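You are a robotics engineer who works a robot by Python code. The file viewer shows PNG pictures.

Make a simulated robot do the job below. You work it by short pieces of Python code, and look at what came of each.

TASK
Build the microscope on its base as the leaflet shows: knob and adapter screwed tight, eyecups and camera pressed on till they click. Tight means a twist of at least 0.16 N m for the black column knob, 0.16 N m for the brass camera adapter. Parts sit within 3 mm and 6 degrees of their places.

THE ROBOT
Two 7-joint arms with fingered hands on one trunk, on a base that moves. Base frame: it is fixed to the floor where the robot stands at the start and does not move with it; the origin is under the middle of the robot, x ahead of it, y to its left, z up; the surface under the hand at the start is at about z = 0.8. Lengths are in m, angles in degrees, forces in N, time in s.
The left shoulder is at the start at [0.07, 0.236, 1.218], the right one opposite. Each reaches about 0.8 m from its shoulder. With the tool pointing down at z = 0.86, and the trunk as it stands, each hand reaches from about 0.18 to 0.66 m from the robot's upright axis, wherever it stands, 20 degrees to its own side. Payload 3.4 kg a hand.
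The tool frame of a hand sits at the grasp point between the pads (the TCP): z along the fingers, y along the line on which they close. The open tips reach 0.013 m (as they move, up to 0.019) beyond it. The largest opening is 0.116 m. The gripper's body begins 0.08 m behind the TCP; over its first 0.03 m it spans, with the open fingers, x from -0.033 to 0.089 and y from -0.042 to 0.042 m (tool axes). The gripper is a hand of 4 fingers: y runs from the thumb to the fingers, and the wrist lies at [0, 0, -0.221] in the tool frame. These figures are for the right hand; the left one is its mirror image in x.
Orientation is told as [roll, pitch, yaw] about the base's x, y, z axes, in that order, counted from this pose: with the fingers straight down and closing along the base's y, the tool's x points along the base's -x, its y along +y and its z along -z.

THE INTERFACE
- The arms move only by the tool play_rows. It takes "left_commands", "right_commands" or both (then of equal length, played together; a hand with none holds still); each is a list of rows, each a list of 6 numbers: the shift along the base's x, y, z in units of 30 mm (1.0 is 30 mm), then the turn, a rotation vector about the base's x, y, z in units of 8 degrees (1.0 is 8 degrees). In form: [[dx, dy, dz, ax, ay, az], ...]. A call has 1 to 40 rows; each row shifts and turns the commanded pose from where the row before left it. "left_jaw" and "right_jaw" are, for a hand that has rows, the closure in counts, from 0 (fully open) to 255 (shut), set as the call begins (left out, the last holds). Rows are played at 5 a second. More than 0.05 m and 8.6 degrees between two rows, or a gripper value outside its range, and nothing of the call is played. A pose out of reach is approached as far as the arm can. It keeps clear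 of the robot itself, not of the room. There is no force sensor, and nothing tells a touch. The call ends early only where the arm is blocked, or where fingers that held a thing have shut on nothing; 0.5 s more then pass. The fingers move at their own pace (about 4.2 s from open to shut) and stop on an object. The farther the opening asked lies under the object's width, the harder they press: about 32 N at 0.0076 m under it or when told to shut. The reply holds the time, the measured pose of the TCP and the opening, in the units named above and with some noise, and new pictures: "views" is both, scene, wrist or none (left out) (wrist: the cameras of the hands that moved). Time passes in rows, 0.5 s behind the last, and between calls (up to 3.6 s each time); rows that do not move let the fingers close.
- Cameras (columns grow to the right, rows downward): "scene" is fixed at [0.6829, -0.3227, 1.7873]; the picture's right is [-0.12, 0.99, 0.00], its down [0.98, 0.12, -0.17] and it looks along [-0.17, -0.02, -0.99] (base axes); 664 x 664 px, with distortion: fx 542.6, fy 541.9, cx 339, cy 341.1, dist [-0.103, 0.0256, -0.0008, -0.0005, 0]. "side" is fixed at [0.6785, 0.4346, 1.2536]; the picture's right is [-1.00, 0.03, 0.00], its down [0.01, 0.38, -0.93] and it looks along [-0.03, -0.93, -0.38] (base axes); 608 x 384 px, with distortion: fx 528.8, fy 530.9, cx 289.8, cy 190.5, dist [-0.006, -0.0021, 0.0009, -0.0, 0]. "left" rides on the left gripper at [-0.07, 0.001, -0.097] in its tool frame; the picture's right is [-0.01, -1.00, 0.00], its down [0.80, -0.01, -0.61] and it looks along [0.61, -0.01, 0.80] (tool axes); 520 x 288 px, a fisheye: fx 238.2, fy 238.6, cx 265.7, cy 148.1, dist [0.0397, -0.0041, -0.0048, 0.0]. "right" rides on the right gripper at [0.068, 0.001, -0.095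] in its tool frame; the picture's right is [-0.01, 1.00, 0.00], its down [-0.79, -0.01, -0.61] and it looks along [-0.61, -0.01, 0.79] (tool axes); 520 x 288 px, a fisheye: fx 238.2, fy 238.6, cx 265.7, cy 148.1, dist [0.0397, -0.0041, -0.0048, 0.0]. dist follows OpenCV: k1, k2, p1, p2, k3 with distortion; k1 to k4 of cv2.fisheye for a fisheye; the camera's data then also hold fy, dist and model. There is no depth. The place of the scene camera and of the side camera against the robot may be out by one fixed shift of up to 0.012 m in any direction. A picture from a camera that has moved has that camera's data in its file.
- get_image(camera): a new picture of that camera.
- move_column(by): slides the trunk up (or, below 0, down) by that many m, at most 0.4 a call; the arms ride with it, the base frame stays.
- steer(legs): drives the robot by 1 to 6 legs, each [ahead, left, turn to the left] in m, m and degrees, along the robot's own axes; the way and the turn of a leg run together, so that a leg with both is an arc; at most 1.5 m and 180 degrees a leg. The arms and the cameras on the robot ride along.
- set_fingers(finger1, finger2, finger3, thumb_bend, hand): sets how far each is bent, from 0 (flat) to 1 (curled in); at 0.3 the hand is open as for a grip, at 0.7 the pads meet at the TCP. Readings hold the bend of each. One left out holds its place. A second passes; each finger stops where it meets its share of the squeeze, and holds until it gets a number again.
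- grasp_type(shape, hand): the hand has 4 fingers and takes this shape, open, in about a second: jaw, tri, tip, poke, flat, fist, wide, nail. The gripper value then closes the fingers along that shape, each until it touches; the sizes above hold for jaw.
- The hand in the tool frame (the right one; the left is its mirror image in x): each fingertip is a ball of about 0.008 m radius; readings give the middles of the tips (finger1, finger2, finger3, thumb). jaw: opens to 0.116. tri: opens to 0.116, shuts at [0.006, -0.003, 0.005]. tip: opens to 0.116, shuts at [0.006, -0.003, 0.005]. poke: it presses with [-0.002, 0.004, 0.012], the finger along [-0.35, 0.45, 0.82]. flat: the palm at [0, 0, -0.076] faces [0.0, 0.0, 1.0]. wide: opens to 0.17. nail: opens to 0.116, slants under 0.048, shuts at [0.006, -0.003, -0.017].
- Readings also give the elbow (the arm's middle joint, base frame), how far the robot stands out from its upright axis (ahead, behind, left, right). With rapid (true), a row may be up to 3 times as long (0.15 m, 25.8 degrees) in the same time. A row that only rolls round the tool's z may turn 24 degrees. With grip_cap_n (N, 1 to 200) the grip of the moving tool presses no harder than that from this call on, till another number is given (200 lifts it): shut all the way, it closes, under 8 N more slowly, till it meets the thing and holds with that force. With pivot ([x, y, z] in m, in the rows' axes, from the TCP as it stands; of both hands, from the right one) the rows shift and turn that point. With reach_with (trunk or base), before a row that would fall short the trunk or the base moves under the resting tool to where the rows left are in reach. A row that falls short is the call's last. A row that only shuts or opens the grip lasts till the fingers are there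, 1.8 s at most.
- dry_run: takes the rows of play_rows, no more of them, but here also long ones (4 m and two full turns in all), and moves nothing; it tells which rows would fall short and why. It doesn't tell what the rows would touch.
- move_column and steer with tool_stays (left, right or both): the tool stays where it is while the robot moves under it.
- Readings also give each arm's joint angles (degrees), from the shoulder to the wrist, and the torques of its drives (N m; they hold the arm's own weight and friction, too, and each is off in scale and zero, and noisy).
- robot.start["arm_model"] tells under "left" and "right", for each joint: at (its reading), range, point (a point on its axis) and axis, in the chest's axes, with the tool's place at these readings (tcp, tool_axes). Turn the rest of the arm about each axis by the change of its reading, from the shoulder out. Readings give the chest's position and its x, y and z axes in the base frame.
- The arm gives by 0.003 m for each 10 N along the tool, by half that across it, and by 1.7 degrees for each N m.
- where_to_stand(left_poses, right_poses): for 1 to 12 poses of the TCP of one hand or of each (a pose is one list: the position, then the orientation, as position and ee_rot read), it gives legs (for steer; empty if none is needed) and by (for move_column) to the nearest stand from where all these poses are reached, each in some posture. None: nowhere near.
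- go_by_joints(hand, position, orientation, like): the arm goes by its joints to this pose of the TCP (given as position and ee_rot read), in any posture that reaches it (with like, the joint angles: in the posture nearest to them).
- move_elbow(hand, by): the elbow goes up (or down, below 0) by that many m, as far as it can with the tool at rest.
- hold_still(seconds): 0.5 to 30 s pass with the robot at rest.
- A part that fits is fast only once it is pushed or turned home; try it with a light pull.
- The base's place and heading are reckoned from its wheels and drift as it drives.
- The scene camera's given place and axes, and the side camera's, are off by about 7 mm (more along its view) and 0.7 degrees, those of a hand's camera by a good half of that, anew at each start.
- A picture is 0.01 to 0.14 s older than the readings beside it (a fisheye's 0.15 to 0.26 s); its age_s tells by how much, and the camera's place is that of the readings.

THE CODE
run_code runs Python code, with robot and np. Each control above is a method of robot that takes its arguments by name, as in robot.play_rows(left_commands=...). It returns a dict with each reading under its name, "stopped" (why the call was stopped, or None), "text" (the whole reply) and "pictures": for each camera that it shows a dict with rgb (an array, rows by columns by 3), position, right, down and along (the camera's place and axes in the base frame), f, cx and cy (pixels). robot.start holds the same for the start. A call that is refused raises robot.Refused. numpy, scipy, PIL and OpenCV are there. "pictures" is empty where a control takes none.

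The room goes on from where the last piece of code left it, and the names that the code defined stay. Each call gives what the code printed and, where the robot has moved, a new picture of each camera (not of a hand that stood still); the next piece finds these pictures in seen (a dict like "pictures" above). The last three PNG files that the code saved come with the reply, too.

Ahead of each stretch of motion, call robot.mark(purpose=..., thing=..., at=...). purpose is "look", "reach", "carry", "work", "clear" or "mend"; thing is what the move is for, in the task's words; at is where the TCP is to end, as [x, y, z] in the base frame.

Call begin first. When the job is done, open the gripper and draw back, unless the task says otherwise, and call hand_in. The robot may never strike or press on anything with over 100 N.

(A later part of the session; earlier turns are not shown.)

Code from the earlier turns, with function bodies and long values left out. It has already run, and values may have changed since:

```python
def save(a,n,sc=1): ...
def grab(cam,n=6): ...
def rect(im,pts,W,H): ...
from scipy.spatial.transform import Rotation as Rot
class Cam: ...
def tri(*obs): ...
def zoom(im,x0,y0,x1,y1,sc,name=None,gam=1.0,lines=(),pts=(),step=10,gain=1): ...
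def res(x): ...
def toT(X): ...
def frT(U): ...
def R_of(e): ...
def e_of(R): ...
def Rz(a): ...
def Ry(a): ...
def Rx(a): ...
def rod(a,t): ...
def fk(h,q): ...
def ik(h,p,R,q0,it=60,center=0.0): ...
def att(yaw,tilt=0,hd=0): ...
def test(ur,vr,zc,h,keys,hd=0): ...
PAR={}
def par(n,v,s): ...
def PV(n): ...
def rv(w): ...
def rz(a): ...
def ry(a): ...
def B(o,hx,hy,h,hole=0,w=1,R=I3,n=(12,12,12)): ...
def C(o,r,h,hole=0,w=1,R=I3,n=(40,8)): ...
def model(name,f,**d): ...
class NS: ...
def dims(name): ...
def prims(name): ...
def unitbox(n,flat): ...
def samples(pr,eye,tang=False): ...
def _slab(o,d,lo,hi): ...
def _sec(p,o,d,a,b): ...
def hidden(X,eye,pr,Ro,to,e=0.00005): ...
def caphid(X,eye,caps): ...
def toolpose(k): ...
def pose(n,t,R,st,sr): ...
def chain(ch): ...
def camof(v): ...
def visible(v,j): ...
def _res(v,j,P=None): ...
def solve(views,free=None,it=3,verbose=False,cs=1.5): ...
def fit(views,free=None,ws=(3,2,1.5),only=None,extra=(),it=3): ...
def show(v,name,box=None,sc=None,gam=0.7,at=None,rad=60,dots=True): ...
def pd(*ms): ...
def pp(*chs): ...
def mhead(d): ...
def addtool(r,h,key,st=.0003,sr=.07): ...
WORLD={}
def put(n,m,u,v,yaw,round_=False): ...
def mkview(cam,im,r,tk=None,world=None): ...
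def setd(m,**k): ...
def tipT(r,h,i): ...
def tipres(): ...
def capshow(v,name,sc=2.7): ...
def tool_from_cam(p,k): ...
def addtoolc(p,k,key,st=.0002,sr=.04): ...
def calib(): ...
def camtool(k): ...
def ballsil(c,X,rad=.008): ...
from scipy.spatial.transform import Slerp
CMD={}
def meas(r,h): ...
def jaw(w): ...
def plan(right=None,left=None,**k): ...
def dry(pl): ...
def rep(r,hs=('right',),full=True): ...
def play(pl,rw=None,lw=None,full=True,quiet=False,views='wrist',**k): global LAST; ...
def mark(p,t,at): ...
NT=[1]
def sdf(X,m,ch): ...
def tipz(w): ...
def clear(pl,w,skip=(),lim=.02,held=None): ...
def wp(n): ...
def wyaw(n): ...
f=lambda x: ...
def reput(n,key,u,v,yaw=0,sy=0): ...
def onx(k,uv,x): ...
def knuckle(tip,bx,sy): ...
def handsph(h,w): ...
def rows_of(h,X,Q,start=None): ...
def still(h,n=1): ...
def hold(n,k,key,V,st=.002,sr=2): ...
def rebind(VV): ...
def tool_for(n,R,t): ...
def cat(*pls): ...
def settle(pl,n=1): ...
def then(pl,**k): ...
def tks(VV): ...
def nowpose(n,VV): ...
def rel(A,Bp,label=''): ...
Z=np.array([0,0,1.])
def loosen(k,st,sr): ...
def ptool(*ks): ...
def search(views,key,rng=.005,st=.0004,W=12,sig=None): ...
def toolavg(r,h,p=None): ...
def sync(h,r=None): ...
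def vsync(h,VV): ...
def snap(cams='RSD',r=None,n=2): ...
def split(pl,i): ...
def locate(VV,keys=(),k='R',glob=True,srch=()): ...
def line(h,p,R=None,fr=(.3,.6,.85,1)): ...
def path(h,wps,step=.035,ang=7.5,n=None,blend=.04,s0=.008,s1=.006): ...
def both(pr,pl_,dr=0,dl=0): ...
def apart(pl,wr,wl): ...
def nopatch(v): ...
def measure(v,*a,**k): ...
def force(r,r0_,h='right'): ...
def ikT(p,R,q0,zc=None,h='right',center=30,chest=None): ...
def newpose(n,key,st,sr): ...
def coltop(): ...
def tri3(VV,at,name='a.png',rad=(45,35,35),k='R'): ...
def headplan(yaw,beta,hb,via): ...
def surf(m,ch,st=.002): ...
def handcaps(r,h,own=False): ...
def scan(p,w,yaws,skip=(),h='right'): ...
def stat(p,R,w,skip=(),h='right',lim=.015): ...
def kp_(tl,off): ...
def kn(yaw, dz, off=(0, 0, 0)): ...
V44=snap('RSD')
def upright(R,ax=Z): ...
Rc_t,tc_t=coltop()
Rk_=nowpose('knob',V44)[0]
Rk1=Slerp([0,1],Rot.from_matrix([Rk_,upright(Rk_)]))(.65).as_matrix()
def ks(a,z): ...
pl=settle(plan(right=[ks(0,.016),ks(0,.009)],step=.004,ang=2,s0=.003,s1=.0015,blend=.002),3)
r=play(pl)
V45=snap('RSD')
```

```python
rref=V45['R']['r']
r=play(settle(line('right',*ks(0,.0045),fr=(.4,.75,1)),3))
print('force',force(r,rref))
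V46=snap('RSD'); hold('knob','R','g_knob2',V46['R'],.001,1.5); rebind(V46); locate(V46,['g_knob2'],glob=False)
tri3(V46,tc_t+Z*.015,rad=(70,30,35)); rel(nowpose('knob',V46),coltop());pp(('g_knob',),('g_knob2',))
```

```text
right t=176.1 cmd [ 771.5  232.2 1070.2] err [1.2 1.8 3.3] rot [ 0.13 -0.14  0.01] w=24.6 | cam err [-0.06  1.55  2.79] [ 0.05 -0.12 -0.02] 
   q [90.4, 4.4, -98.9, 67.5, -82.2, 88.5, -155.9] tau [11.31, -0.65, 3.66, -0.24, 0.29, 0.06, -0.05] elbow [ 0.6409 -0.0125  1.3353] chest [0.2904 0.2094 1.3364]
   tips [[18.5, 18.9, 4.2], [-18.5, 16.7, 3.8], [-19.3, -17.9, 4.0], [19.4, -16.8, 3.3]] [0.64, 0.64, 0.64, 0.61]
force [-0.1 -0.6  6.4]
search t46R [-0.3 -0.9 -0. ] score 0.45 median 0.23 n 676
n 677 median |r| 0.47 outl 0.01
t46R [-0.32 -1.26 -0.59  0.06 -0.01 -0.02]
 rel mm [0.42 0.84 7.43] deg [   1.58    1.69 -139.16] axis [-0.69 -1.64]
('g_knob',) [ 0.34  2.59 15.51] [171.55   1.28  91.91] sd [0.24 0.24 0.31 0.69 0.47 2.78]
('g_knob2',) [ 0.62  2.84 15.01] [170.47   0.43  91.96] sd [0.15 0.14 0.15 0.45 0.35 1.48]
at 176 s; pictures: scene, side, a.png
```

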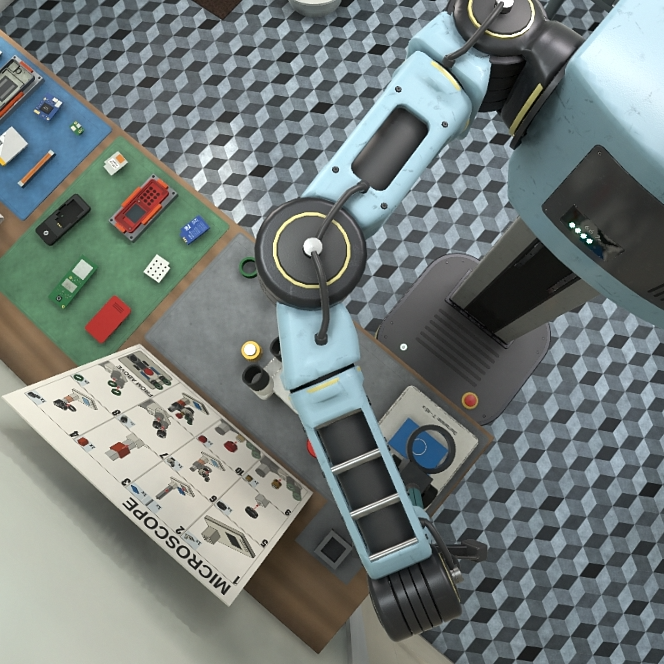

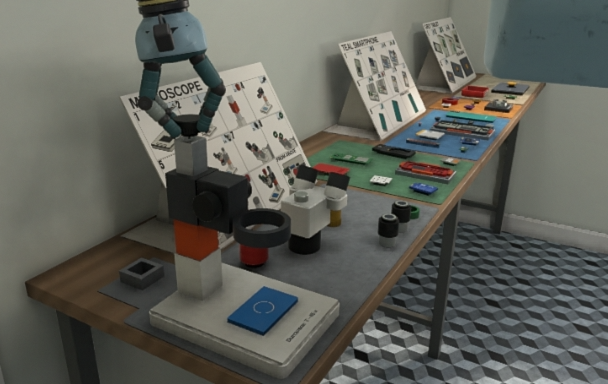

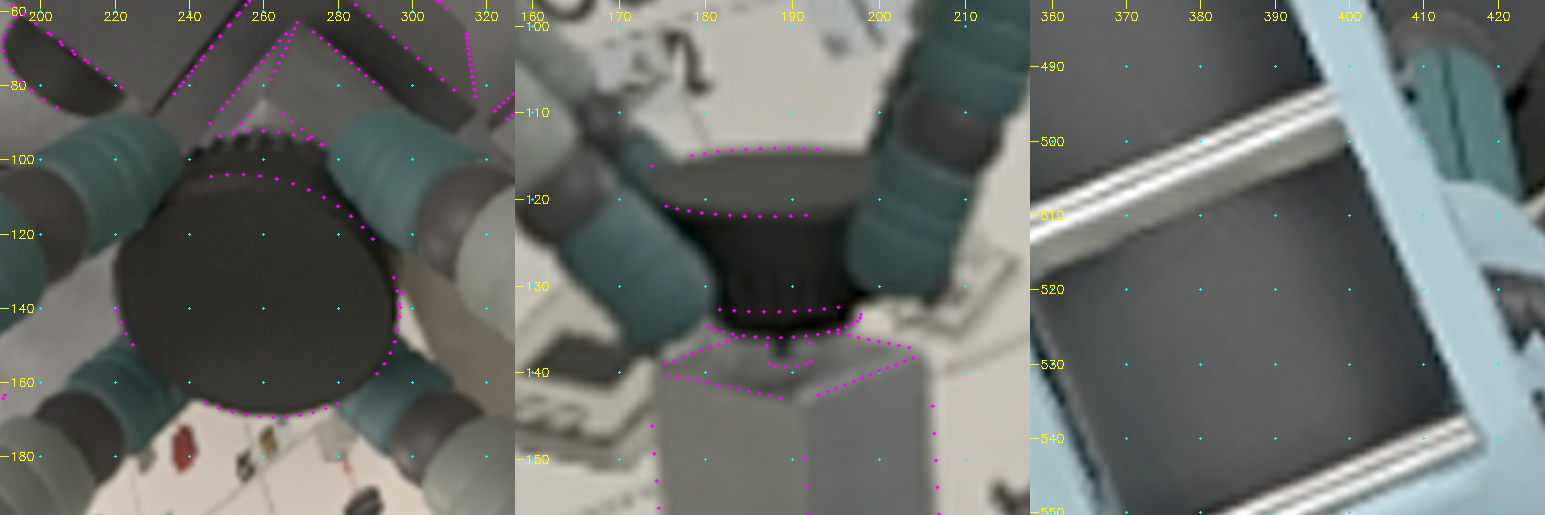

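```python
WORLD['knob']=('knob2',('@R','g_knob'))
def ks(a,z):
    Rg,tg=chain(('g_knob',)); Rt=Rz(a)@Rk1@Rg.T; return (tc_t+Z*z-Rt@tg,Rt)
def screw(f,a0,a1,z0,z1,h='right',ang=8.4):
    n=int(np.ceil(abs(a1-a0)/ang)); P=[f(a0+(a1-a0)*i/n,z0+(z1-z0)*i/n) for i in range(1,n+1)]
    return {h:(np.array([p for p,R in P]),np.array([R for p,R in P]))}
mark('work','black column knob',ks(-150,.003)[0])
pl=settle(screw(ks,0,-150,.0045,.004),2)
r=play(pl); print('force',force(r,rref))
V47=snap('RSD'); hold('knob','R','g_knob3',V47['R'],.001,1.5); rebind(V47); locate(V47,['g_knob3'],glob=False)
tri3(V47,tc_t+Z*.015,rad=(70,30,35)); rel(nowpose('knob',V47),coltop());pp(('g_knob',),('g_knob3',))
```

```text
right t=180.8 cmd [ 771.   233.5 1069.7] err [ 0.  -0.4  2.3] rot [-0.16 -0.16  0.11] w=25.0 | cam err [ 0.73 -0.48  2.26] [-0.11 -0.05  0.06] 
   q [95.9, 16.2, -105.1, 88.2, -85.4, 68.8, 2.6] tau [10.7, -0.58, 3.97, -0.52, 0.3, 0.07, -0.01] elbow [ 0.6366 -0.0685  1.3594] chest [0.2914 0.2109 1.3384]
   tips [[18.5, 18.9, 4.2], [-18.5, 16.7, 3.8], [-18.7, -16.5, 2.8], [19.4, -16.8, 3.3]] [0.64, 0.64, 0.64, 0.61]
force [-1.1 -2.   6.5]
search t47R [-0.6  0.6 -0.3] score 0.43 median 0.24 n 1177
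n 1142 median |r| 0.44 outl 0.03
t47R [-0.55  0.55 -0.8  -0.03  0.   -0.03]
 rel mm [ 0.58 -0.33  6.42] deg [-1.19  0.39 70.94] axis [-0.35  1.12]
('g_knob',) [ 0.34  2.59 15.51] [171.55   1.28  91.91] sd [0.24 0.24 0.31 0.69 0.47 2.78]
('g_knob3',) [ 1.13  2.57 14.57] [171.22   0.11  91.97] sd [0.17 0.14 0.16 0.46 0.48 1.48]
at 181 s; pictures: scene, right, side, a.png
```

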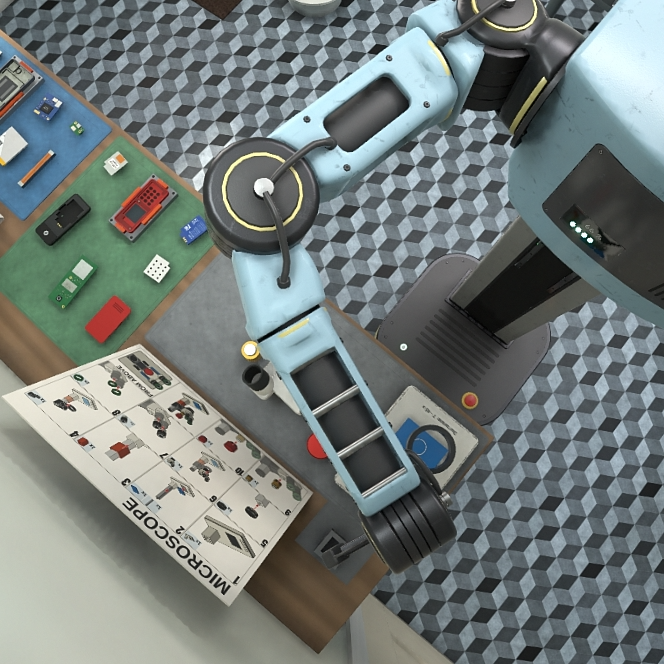

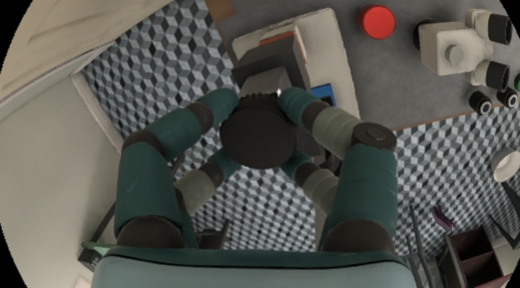

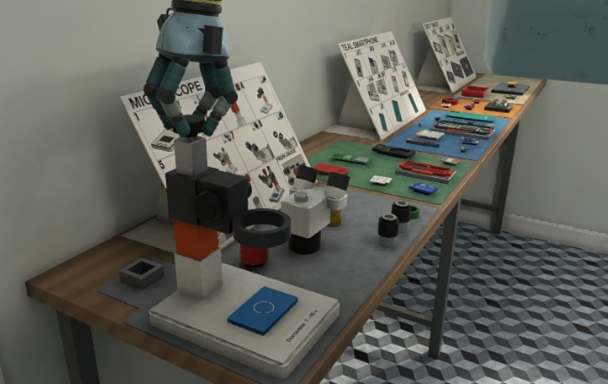

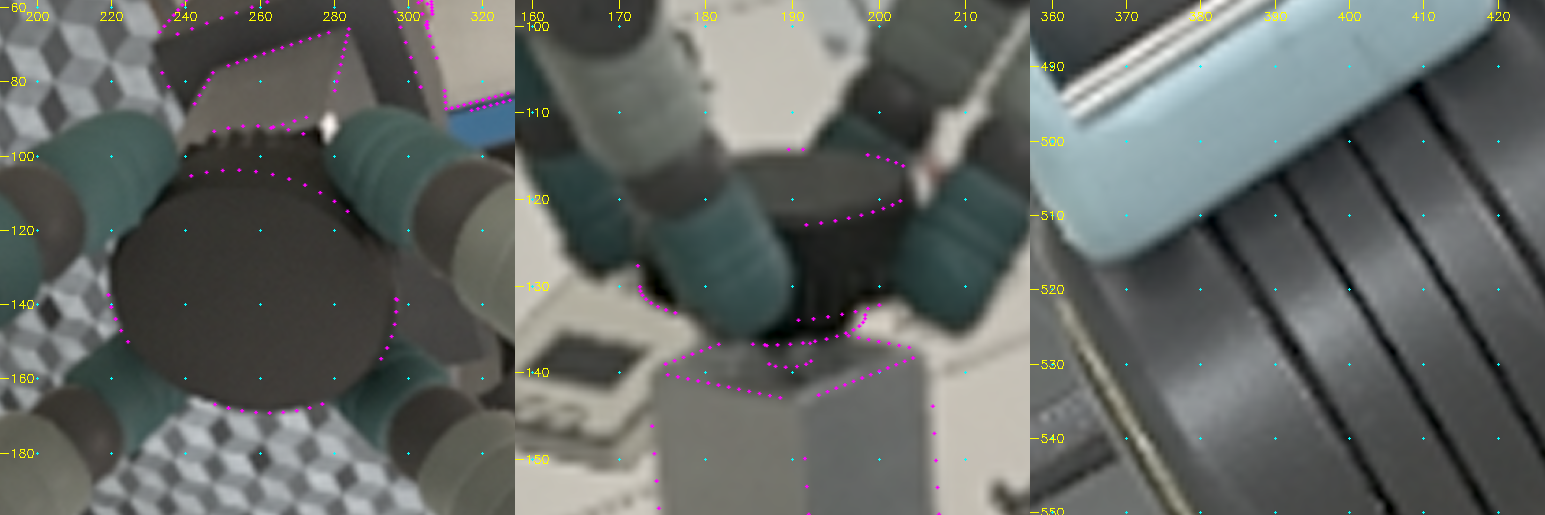

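```python
pl=settle(screw(ks,-150,-315,.004,.003),2); dry(pl)
r=play(pl); print('force',force(r,rref))
V48=snap('RSD'); hold('knob','R','g_knob4',V48['R'],.001,1.5); rebind(V48); locate(V48,['g_knob4'],glob=False)
tri3(V48,tc_t+Z*.015,rad=(70,30,35)); rel(nowpose('knob',V48),coltop());pp(('g_knob',),('g_knob4',))
```

```text
22 rows every row is in reach
right fingertips at the last pose, as now bent (base frame): [[0.77, -0.203, 1.063], [0.799, -0.228, 1.063], [0.778, -0.254, 1.067], [0.748, -0.231, 1.069]]
right t=185.8 cmd [ 772.   232.4 1068.7] err [1.3 1.4 4.4] rot [-0.22 -0.08  0.22] w=25.0 | cam err [1.58 1.55 3.71] [-0.26 -0.03  0.29] 
   q [99.2, 1.0, -111.5, 70.4, -75.4, 81.4, 162.2] tau [11.08, 0.35, 3.61, -1.11, 0.23, 0.04, 0.03] elbow [0.6355 0.006  1.3693] chest [0.2908 0.2104 1.3375]
   tips [[18.4, 17.1, 4.1], [-18.5, 16.7, 3.8], [-18.8, -17.9, 4.4], [19.4, -16.8, 3.3]] [0.64, 0.64, 0.64, 0.61]
force [-1.3  0.   6.5]
search t48R [-1.2 -0.9 -1.8] score 0.48 median 0.23 n 812
n 924 median |r| 0.38 outl 0.0
t48R [-1.29 -1.05 -1.71  0.05 -0.02  0.04]
 rel mm [-0.46  0.06  5.96] deg [ -1.49   0.18 -93.82] axis [1.08 0.79]
('g_knob',) [ 0.34  2.59 15.51] [171.55   1.28  91.91] sd [0.24 0.24 0.31 0.69 0.47 2.78]
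('g_knob4',) [ 0.97  2.15 14.96] [172.79   0.21  91.95] sd [0.2  0.13 0.18 0.4  0.36 1.49]
at 186 s; pictures: scene, right, side, a.png
```

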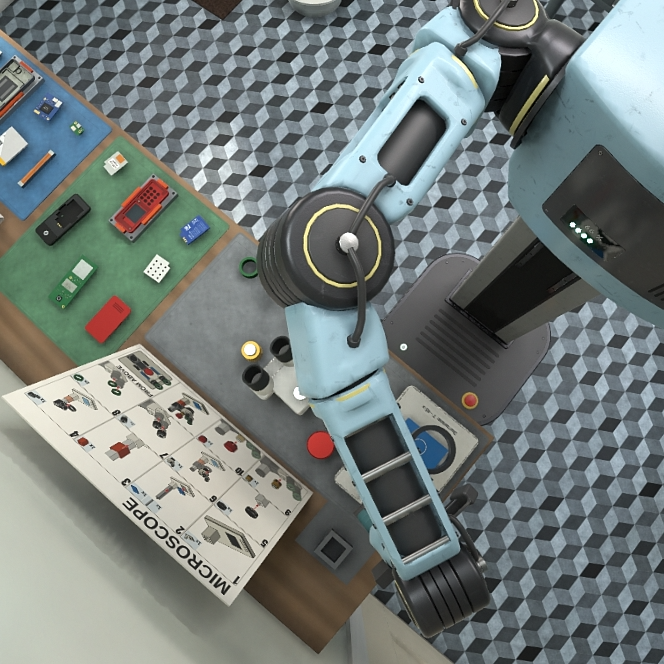

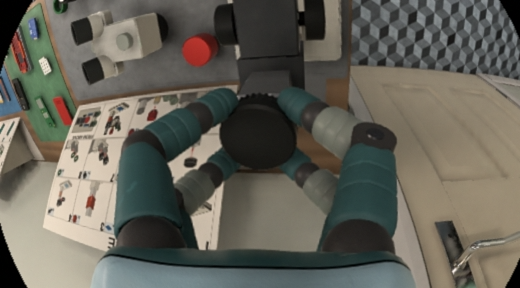

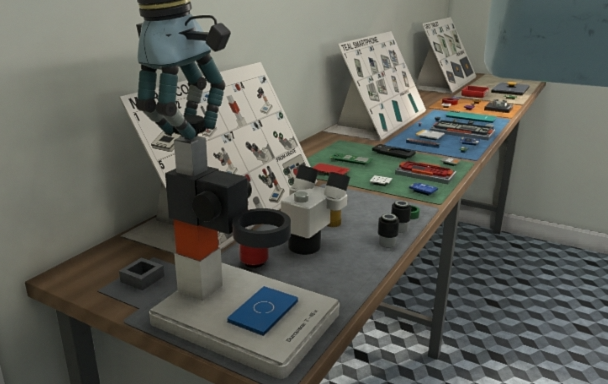

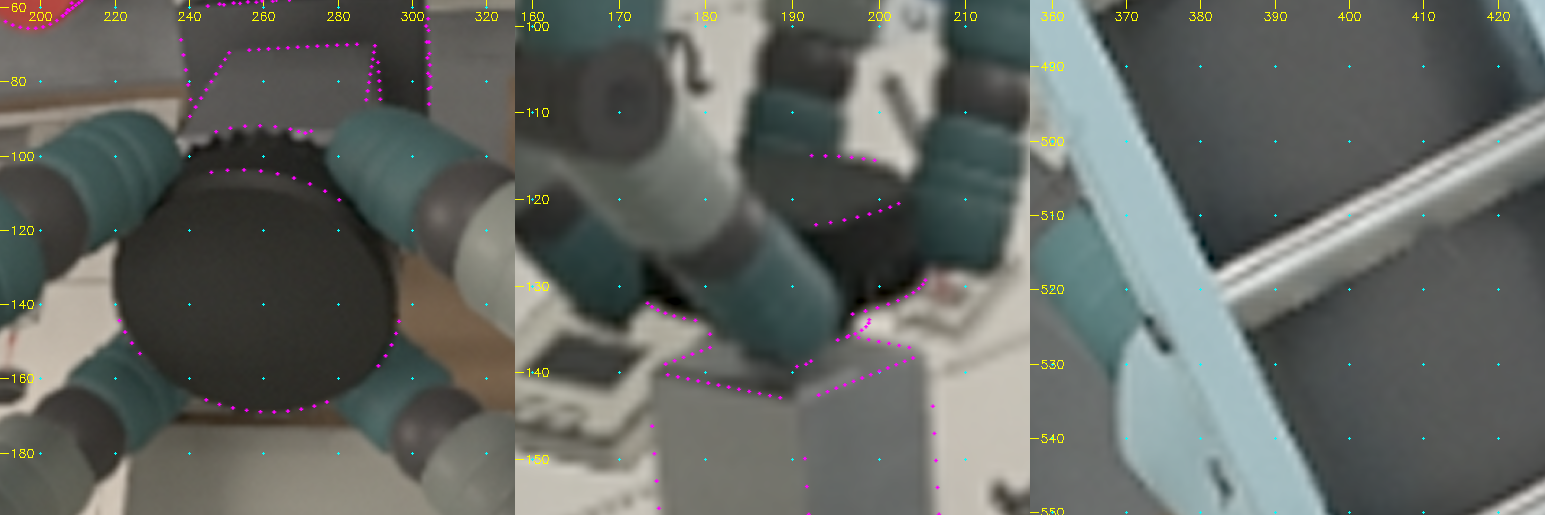

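```python
r=play(settle(line('right',*ks(-315,.008),fr=(.5,1)),2)); print('force',force(r,rref),force(r,V48['R']['r']))
V49=snap('RSD'); hold('knob','R','g_knob5',V49['R'],.001,1.5); rebind(V49); locate(V49,['g_knob5'],glob=False)
tri3(V49,tc_t+Z*.015,rad=(70,30,35)); rel(nowpose('knob',V49),coltop());pp(('g_knob',),('g_knob5',))
```

```text
right t=187.3 cmd [ 772.   232.4 1073.7] err [ 0.2  0.2 -1.1] rot [-0.1   0.11  0.22] w=25.0 | cam err [ 0.56  0.62 -1.37] [-0.24  0.12  0.32] 
   q [99.4, 1.2, -111.4, 70.9, -75.3, 81.5, 162.4] tau [15.61, 1.33, 6.14, -2.32, 0.03, 0.39, 0.01] elbow [0.6368 0.0063 1.3713] chest [0.2928 0.2107 1.3375]
   tips [[19.2, 18.5, 4.0], [-18.5, 16.7, 3.8], [-18.8, -17.9, 4.4], [19.4, -16.8, 3.3]] [0.64, 0.64, 0.64, 0.61]
force [-1.9  0.4 -4.2] [ -0.6   0.4 -10.7]
search t49R [-0.3 -0.3 -0.3] score 0.47 median 0.25 n 814
n 894 median |r| 0.39 outl 0.0
t49R [-0.35 -0.07 -0.74 -0.08 -0.06  0.07]
 rel mm [-0.35 -0.09  6.03] deg [ -1.33   0.06 -93.77] axis [0.9  0.77]
('g_knob',) [ 0.34  2.59 15.51] [171.55   1.28  91.91] sd [0.24 0.24 0.31 0.69 0.47 2.78]
('g_knob5',) [ 0.71  2.19 15.57] [172.68   0.51  91.95] sd [0.19 0.12 0.18 0.37 0.35 1.49]
at 187 s; pictures: scene, side, a.png
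```

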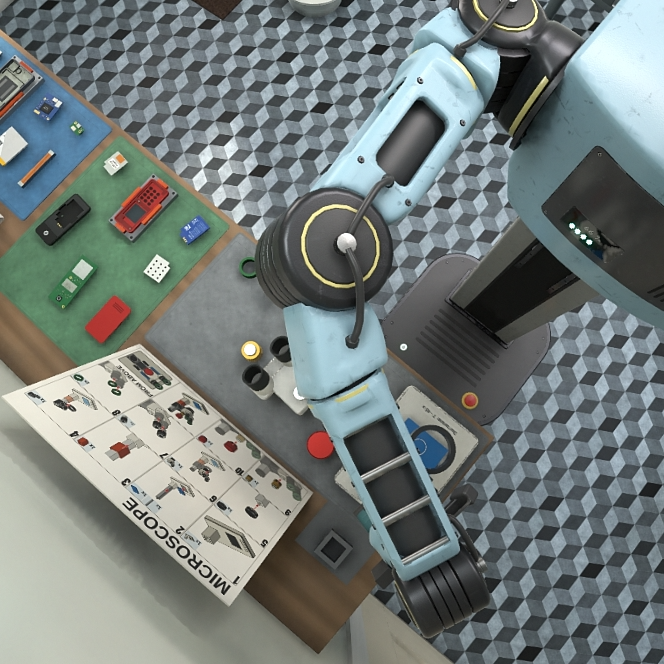

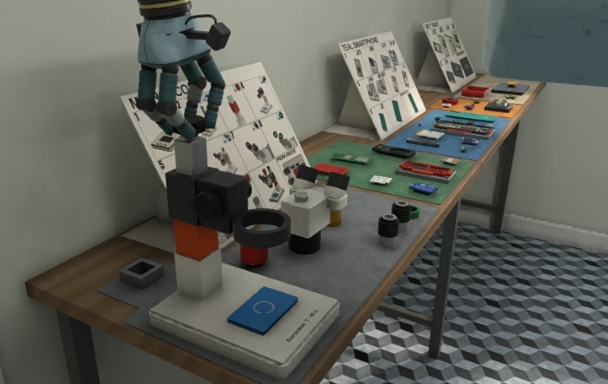

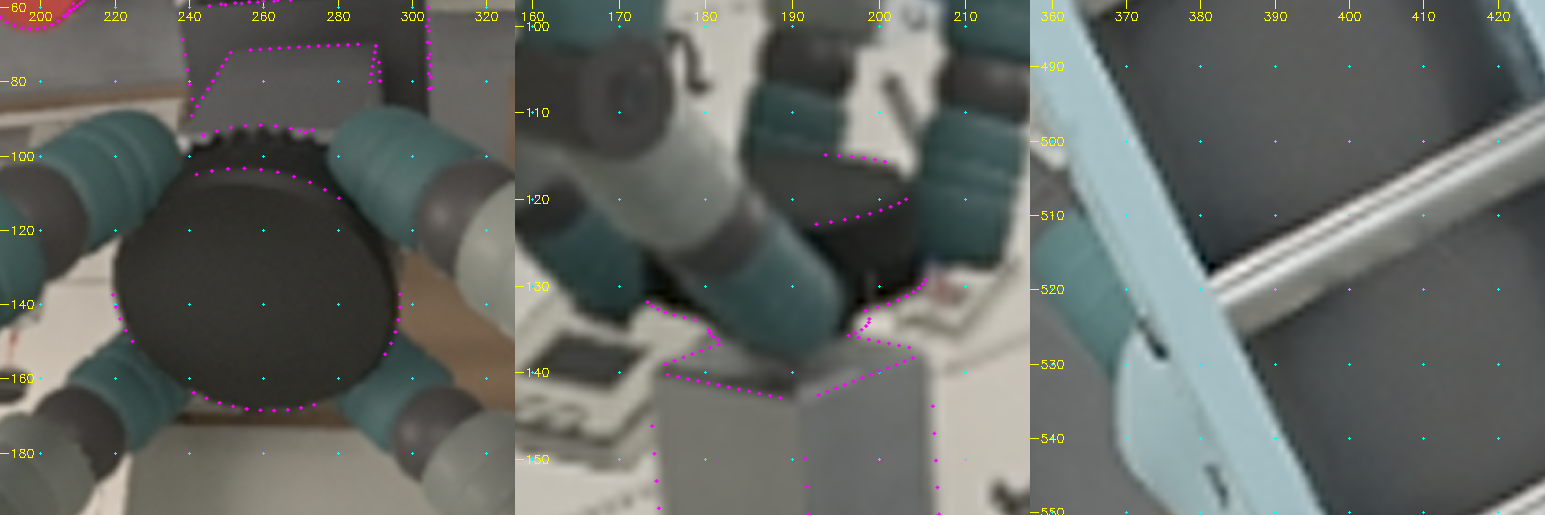

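```python
def ku(yaw,zk): return (tc_t+Z*(zk+.0172),att(yaw))
pose('p_knobc',[0,0,dims('col').h+.006],np.eye(3),.0005,1.0); PAR['p_knobc']['s'][2]=.002
def withcmd(pl,f):
    old=dict(CMD)
    for h,(X,Q) in pl.items(): CMD[h]=(X[-1],Q[-1])
    try: p2=f()
    finally: CMD.update(old)
    return cat(pl,p2)
pl=line('right',*ks(-315,.0065),fr=(.7,1))
pl=withcmd(pl,lambda:line('right',*ku(5,.006),fr=(.4,1)))
pl=cat(pl,screw(ku,5,316,.006,.006,ang=23.95))
print(np.round(rows_of('right',*pl['right']),2)[:6]); clear(pl,.04); dry(pl)
try: dry(cat(pl,screw(ku,316,0,.006,.0047,ang=23.9)))
except Exception as e: print(e)
```

```text
[[ 0.    0.   -0.03  0.    0.    0.  ]
 [ 0.    0.   -0.02  0.    0.    0.  ]
 [-0.    0.01  0.01  0.31 -0.26  0.5 ]
 [-0.    0.01  0.02  0.46 -0.39  0.74]
 [ 0.    0.    0.    0.    0.    2.99]
 [ 0.    0.    0.    0.    0.    2.99]]
right clear: ['col-held 5.7mm@7.5', 'col-tip 9.9mm@2.0']
17 rows every row is in reach
right fingertips at the last pose, as now bent (base frame): [[0.787, -0.206, 1.07], [0.794, -0.243, 1.07], [0.76, -0.251, 1.07], [0.752, -0.214, 1.071]]
31 rows every row is in reach
right fingertips at the last pose, as now bent (base frame): [[0.768, -0.203, 1.068], [0.799, -0.224, 1.068], [0.78, -0.254, 1.068], [0.748, -0.233, 1.069]]
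at 187 s; pictures: scene, side
```

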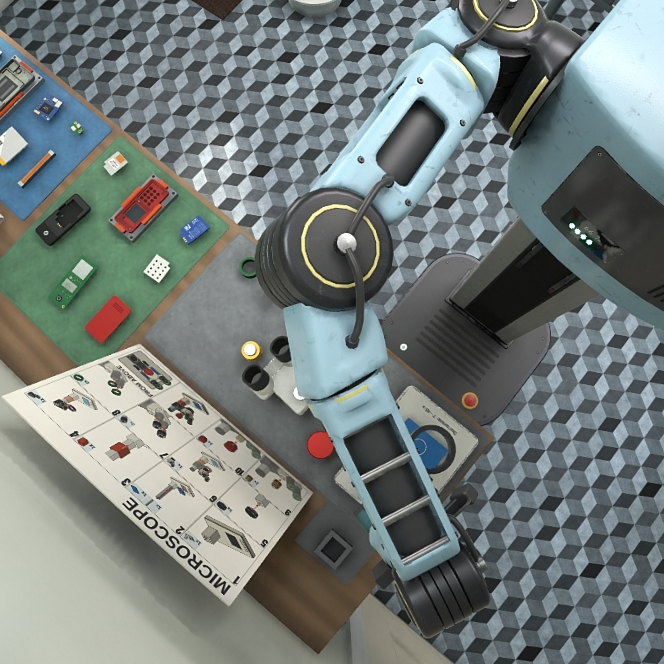

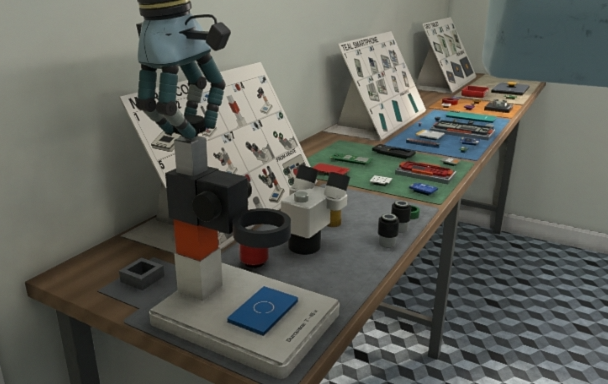

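```python
WORLD['knob']=('knob2',WORLD['col'][1]+('p_knobc',))
mark('work','black column knob',ku(0,0)[0])
r=play(settle(pl,1),rw=.04); rfree=r
V50=snap('RSD'); locate(V50,['p_knobc'],glob=False)
tri3(V50,tc_t+Z*.015,rad=(70,30,35)); rel(nowpose('knob',V50),coltop()); rel(toolpose(V50['R']['tk']['R']),coltop())
```

```text
right t=192.1 cmd [ 771.4  232.9 1073.2] err [0.8 0.9 0.3] rot [-0.07 -0.07 -0.1 ] w=40.2 | cam err [1.56 1.51 0.33] [-0.12 -0.03 -0.02] 
   q [91.4, 10.6, -99.1, 79.5, -87.2, 81.6, -155.6] tau [13.07, -0.3, 5.77, -0.77, 0.02, -0.02, -0.04] elbow [ 0.6381 -0.039   1.3409] chest [0.2921 0.2101 1.3367]
   tips [[18.4, 28.6, 3.5], [-18.4, 28.9, 4.0], [-18.9, -28.1, 3.1], [18.9, -28.2, 4.8]] [0.56, 0.56, 0.56, 0.57]
search t50R [-1.8 -1.8 -0. ] score 0.44 median 0.22 n 916
n 977 median |r| 0.51 outl 0.01
t50R [-2.03 -1.55  0.64 -0.01 -0.08  0.03]
 rel mm [ 0.32 -0.06  6.08] deg [-0.14 -0.44  0.  ] axis [-0.44  0.14]
 rel mm [-0.75 -0.35 24.16] deg [ -68.96 -166.11    0.12] axis [-0.16 -0.02]
at 192 s; pictures: scene, right, side, a.png
```

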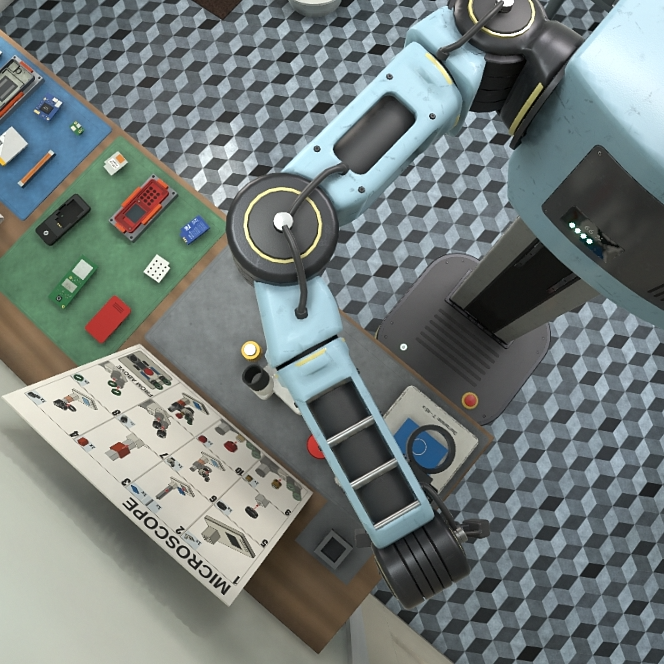

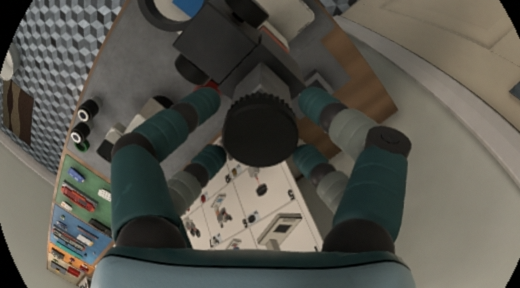

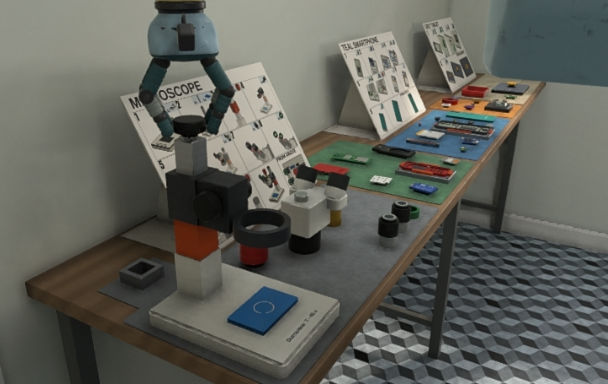

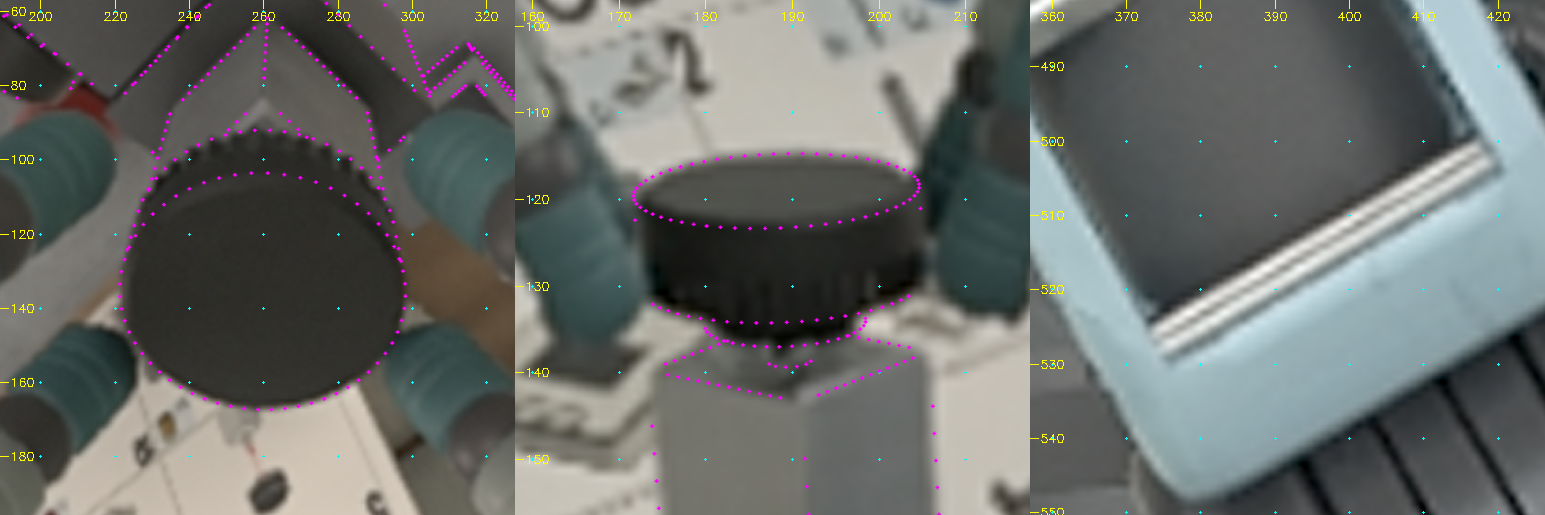

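```python
vsync('right',V50)
r=play(line('right',*ku(322,.0058),fr=(1,1,1,1)),rw=0,grip_cap_n=7)
try: r=play(settle(screw(ku,322,-8,.0058,.0042,ang=23.9),1))
except robot.Refused as e:
    print(e); r=play(settle(screw(ku,322,-8,.0058,.0058,ang=23.9),1))
print('force',force(r,rfree))
def klook():
    global VK
    VK=snap('RSD'); newpose('knob','p_knobc%d'%NT[0],.0003,.5); k=WORLD['knob'][1][-1]; PAR[k]['s'][2]=.002; rebind(VK)
    search([VK['D']],k,np.array([0,0,.004]),.0002); locate(VK,[k],glob=False)
    tri3(VK,tc_t+Z*.015,rad=(70,30,35)); rel(nowpose('knob',VK),coltop(),'knob'); rel(toolpose(VK['R']['tk']['R']),coltop(),'tool')
klook()
```

```text
vsync [-0.86 -0.33  0.96] [-0.11 -0.13 -0.03]
right t=193.6 cmd [ 771.4  232.9 1073. ] err [-0.   2.3 -0.7] rot [ 0.23  0.46 -0.1 ] w=23.2 | cam err [0.94 1.2  1.11] [0.21 0.47 0.08] 
   q [91.0, 10.5, -98.8, 78.9, -87.0, 81.6, -162.3] tau [14.35, 0.39, 6.23, -1.09, -0.04, 0.01, -0.02] elbow [ 0.6381 -0.041   1.3405] chest [0.292  0.21   1.3367]
   tips [[19.0, 19.0, 4.0], [-19.6, 20.6, 4.5], [-18.4, -19.9, 3.8], [18.9, -17.6, 5.3]] [0.63, 0.62, 0.62, 0.62]
right t=197.2 cmd [ 771.4  232.9 1071.4] err [0.4 1.3 0.7] rot [-0.06  0.31  0.1 ] w=24.4 | cam err [0.98 1.03 0.05] [-0.15  0.24  0.2 ] 
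   q [99.0, 8.4, -109.4, 78.9, -77.4, 74.3, 166.9] tau [13.76, 1.18, 5.87, -1.67, -0.09, 0.11, -0.04] elbow [ 0.6376 -0.0289  1.3704] chest [0.2922 0.2103 1.3366]
   tips [[19.2, 18.0, 3.9], [-19.6, 20.6, 4.5], [-18.4, -19.9, 3.8], [19.4, -18.2, 4.7]] [0.63, 0.62, 0.62, 0.62]
force [-0.6  1.  -1.7]
search p_knobc51 [ 0.  0. -1.] score 0.46 median 0.20 n 39
search t51R [ 0.3 -1.2 -1.2] score 0.45 median 0.25 n 992
n 1033 median |r| 0.42 outl 0.01
t51R [ 0.32 -1.15 -1.69 -0.1  -0.05 -0.07]
knob rel mm [1.04 0.13 4.8 ] deg [-0.4   0.16  0.  ] axis [0.16 0.4 ]
tool rel mm [ 1.12 -0.03 20.08] deg [ -14.05 -178.94    0.22] axis [-0.52 -0.1 ]
at 197 s; pictures: scene, right, side, a.png
```

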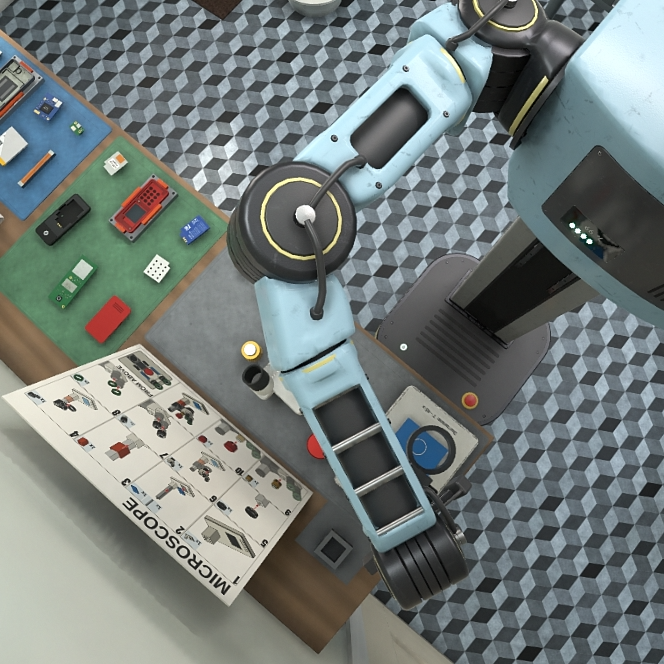

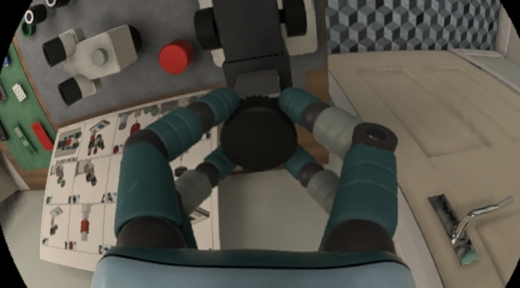

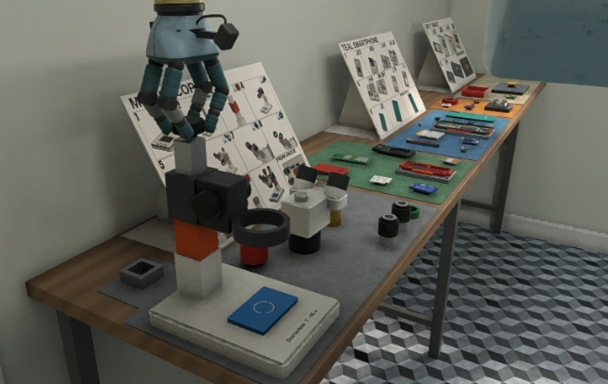

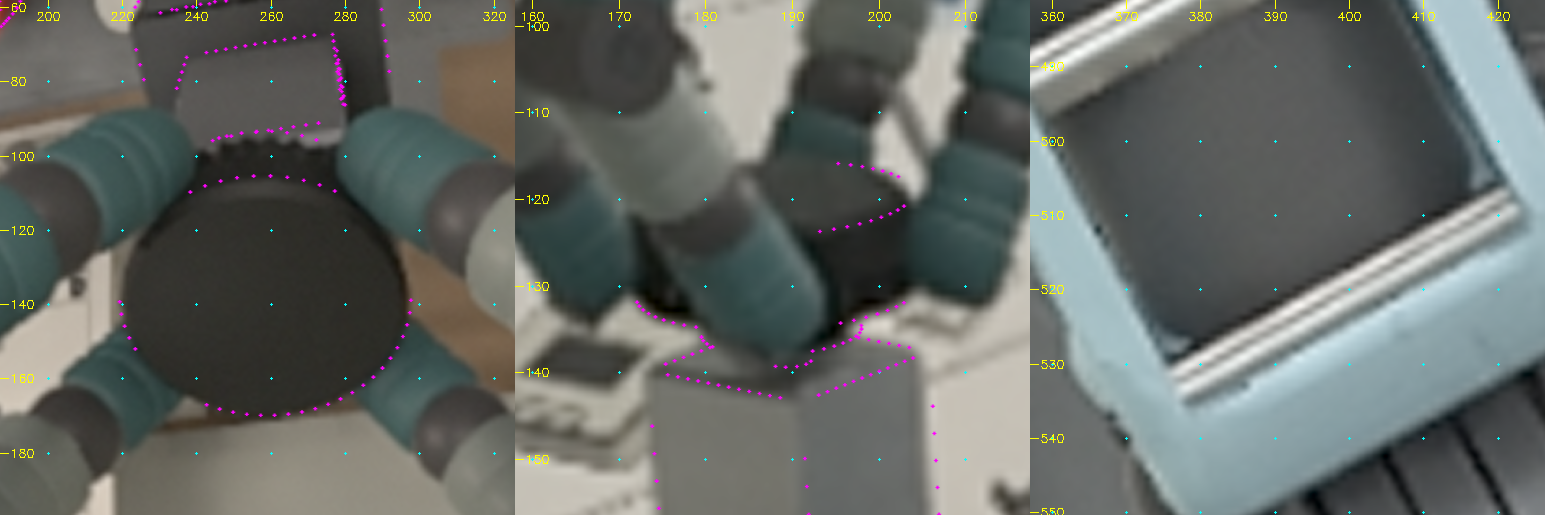

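```python
CMD['right']=(CMD['right'][0]+[.0005,.0002,-.0007],CMD['right'][1])
def stroke(z0,z1,y1=-8,cap=7):
    global rfree
    rfree=play(cat(still('right',1),screw(ku,-8,322,z0,z0,ang=23.9)),rw=.037,full=False,views=None)
    r=play(settle(cat(still('right',1),screw(ku,322,y1,z0,z1,ang=23.9)),1),rw=0,grip_cap_n=cap)
    return r
r=stroke(.0048,.0034); klook()
if abs(r['right_joint torques'][6])<.12:
    r=stroke(.0034,.002); klook()
```

```text
right t=201.5 cmd [ 771.4  232.9 1072. ] err [1.  1.1 1.2] rot [ 0.2  0.1 -0. ] w=39.1 
right t=206.1 cmd [ 771.4  232.9 1070.6] err [1.3 0.8 0.1] rot [0.01 0.1  0.3 ] w=24.9 | cam err [-0.05  0.41  0.  ] [-0.04  0.09  0.46] 
   q [98.5, 8.8, -108.6, 79.2, -78.3, 74.8, 166.9] tau [13.86, 1.16, 6.11, -1.75, 0.06, 0.06, -0.04] elbow [ 0.6365 -0.0303  1.3662] chest [0.2925 0.2086 1.3367]
   tips [[19.2, 19.5, 3.6], [-19.4, 19.4, 3.3], [-19.6, -18.5, 5.5], [18.9, -18.4, 3.9]] [0.63, 0.62, 0.62, 0.62]
search p_knobc52 [ 0.   0.  -1.2] score 0.51 median 0.15 n 41
search t52R [-0.6 -0.9 -0.3] score 0.46 median 0.24 n 988
n 1064 median |r| 0.39 outl 0.0
t52R [-0.48 -0.94 -1.07 -0.12 -0.01  0.02]
knob rel mm [0.59 0.   3.45] deg [-0.43 -0.09  0.  ] axis [-0.09  0.43]
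tool rel mm [ 0.25 -0.36 19.58] deg [ -13.57 -179.1     0.1 ] axis [-0.39 -0.04]
right t=210.4 cmd [ 771.4  232.9 1070.6] err [0.8 1.1 0.1] rot [-0.03  0.28 -0.1 ] w=36.5 
right t=215.7 cmd [ 771.4  232.9 1069.2] err [0.5 1.  0.4] rot [-0.16  0.32  0.1 ] w=20.6 | cam err [ 2.41  1.03 -1.4 ] [-0.1   0.36  0.24] 
   q [98.1, 8.6, -108.6, 78.7, -78.3, 74.9, 166.9] tau [15.44, 0.19, 6.98, -2.2, -0.15, -0.16, 0.02] elbow [ 0.637  -0.0313  1.3655] chest [0.2933 0.2094 1.3367]
   tips [[18.1, 18.7, 5.3], [-18.8, 20.5, 3.5], [-19.2, -19.7, 3.8], [18.6, -16.7, 5.0]] [0.63, 0.62, 0.62, 0.64]
search p_knobc53 [ 0. -0. -1.] score 0.46 median 0.19 n 36
search t53R [-0.6 -1.5 -0.3] score 0.44 median 0.24 n 979
n 1019 median |r| 0.42 outl 0.02
t53R [-0.28 -1.53 -0.84 -0.08 -0.02 -0.09]
knob rel mm [1.33 0.4  2.27] deg [-0.41  1.09  0.  ] axis [1.09 0.41]
tool rel mm [ 1.25 -0.57 17.85] deg [ -14.05 -178.83    0.25] axis [-0.63 -0.11]
at 216 s; pictures: scene, right, side, a.png
```

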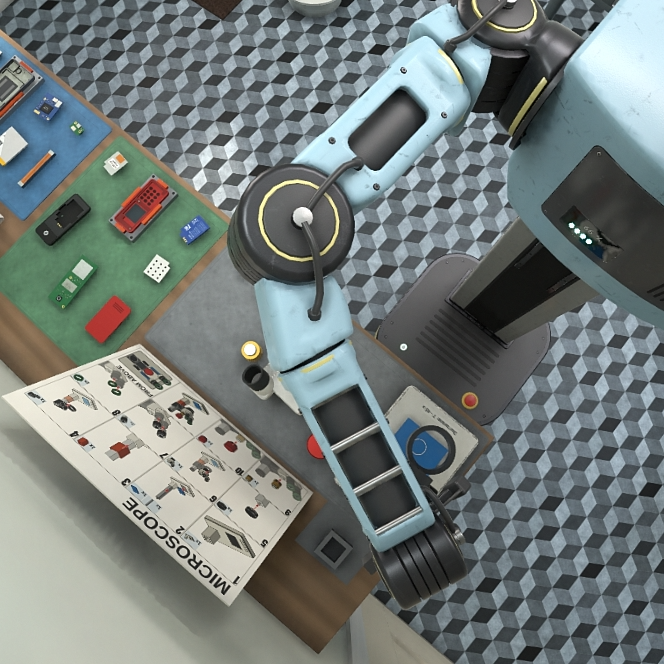

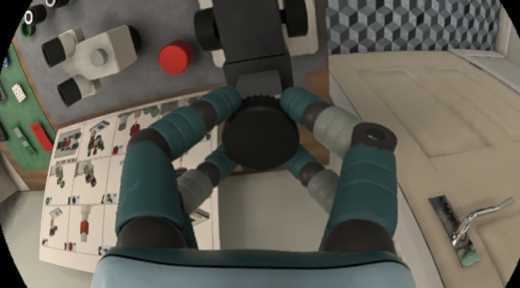

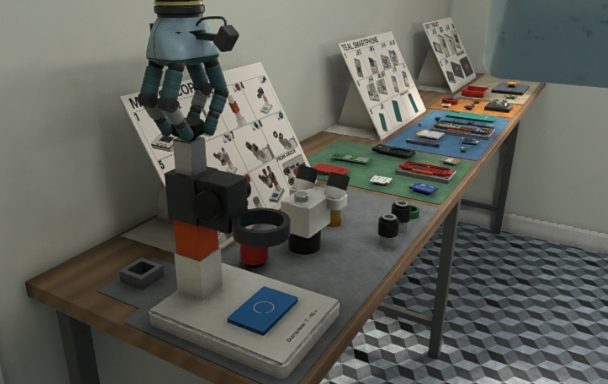

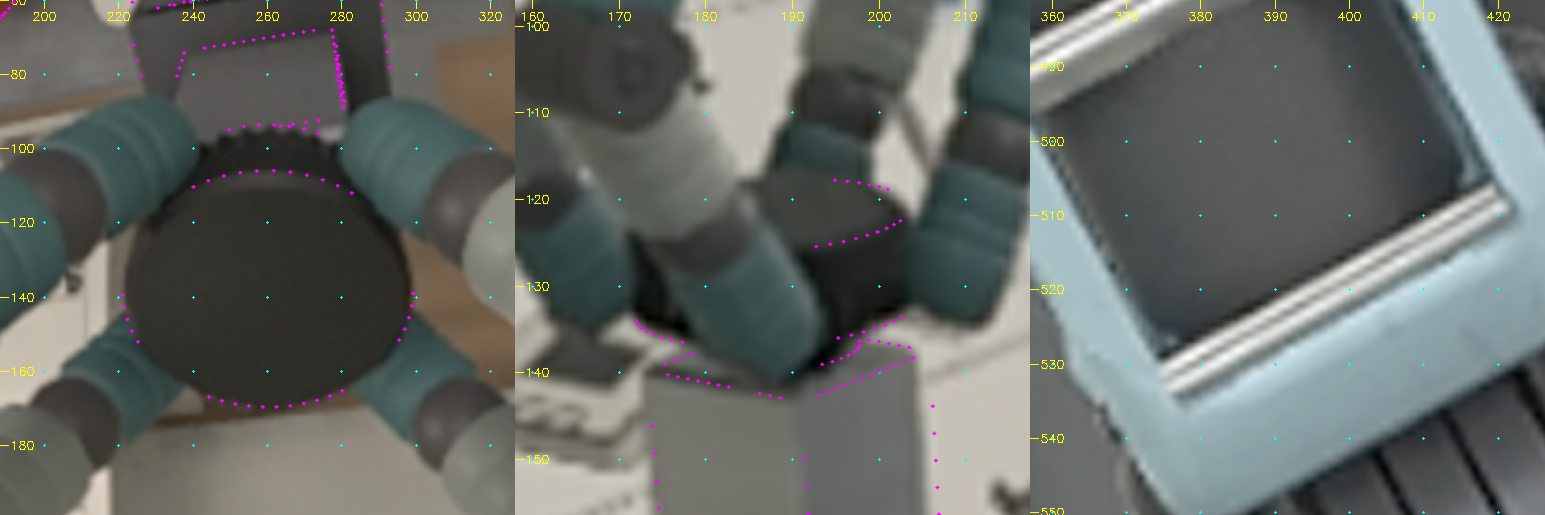

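```python
def stroke(z0,z1,y1=-8,cap=7):
    global rfree
    rfree=play(cat(still('right',1),screw(ku,-8,322,CMD['right'][0][2]-ku(0,0)[0][2],z0+.0005,ang=23.9)),rw=.037,full=False,views=None)
    r=play(settle(cat(still('right',1),screw(ku,322,298.1,z0+.0005,z0-.0003,ang=24),screw(ku,298.1,y1,z0-.0003,z1-.0008,ang=23.9)),1),rw=0,grip_cap_n=cap)
    print('force',force(r,rfree))
    return r
r=stroke(.0021,.0007); klook()
```

```text
right t=220.0 cmd [ 771.4  232.9 1069.8] err [1.3 1.3 0.5] rot [-0.11  0.34  0.  ] w=36.6 
right t=224.4 cmd [ 771.4  232.9 1067.1] err [-3.7 -2.   2.2] rot [-0.12  0.62  0.2 ] w=19.9 | cam err [-3.44 -2.59  2.18] [0.01 0.53 0.45] 
   q [98.1, 8.8, -109.1, 78.9, -77.8, 74.6, 166.4] tau [15.84, -0.25, 8.2, -4.32, -1.13, -2.24, 0.27] elbow [ 0.6384 -0.0311  1.3679] chest [0.289  0.2072 1.3379]
   tips [[19.2, -7.3, -5.5], [-19.3, 29.5, 5.5], [-18.7, -18.0, 4.6], [18.1, -16.7, 4.0]] [0.79, 0.56, 0.63, 0.63]
force [-9.5 -7.5 -0.1]
search p_knobc54 [0.  0.  0.4] score 0.41 median 0.20 n 84
search t54R [ 0.6 -1.8 -2.4] score 0.46 median 0.26 n 997
n 1071 median |r| 0.42 outl 0.01
t54R [ 0.01 -1.87 -2.08  0.06  0.05  0.15]
knob rel mm [1.09 0.51 2.64] deg [-0.03  0.75 -0.  ] axis [0.75 0.03]
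tool rel mm [-3.52 -4.12 17.21] deg [ -13.44 -178.55   -0.06] axis [-0.94  0.11]
at 225 s; pictures: scene, right, side, a.png
```

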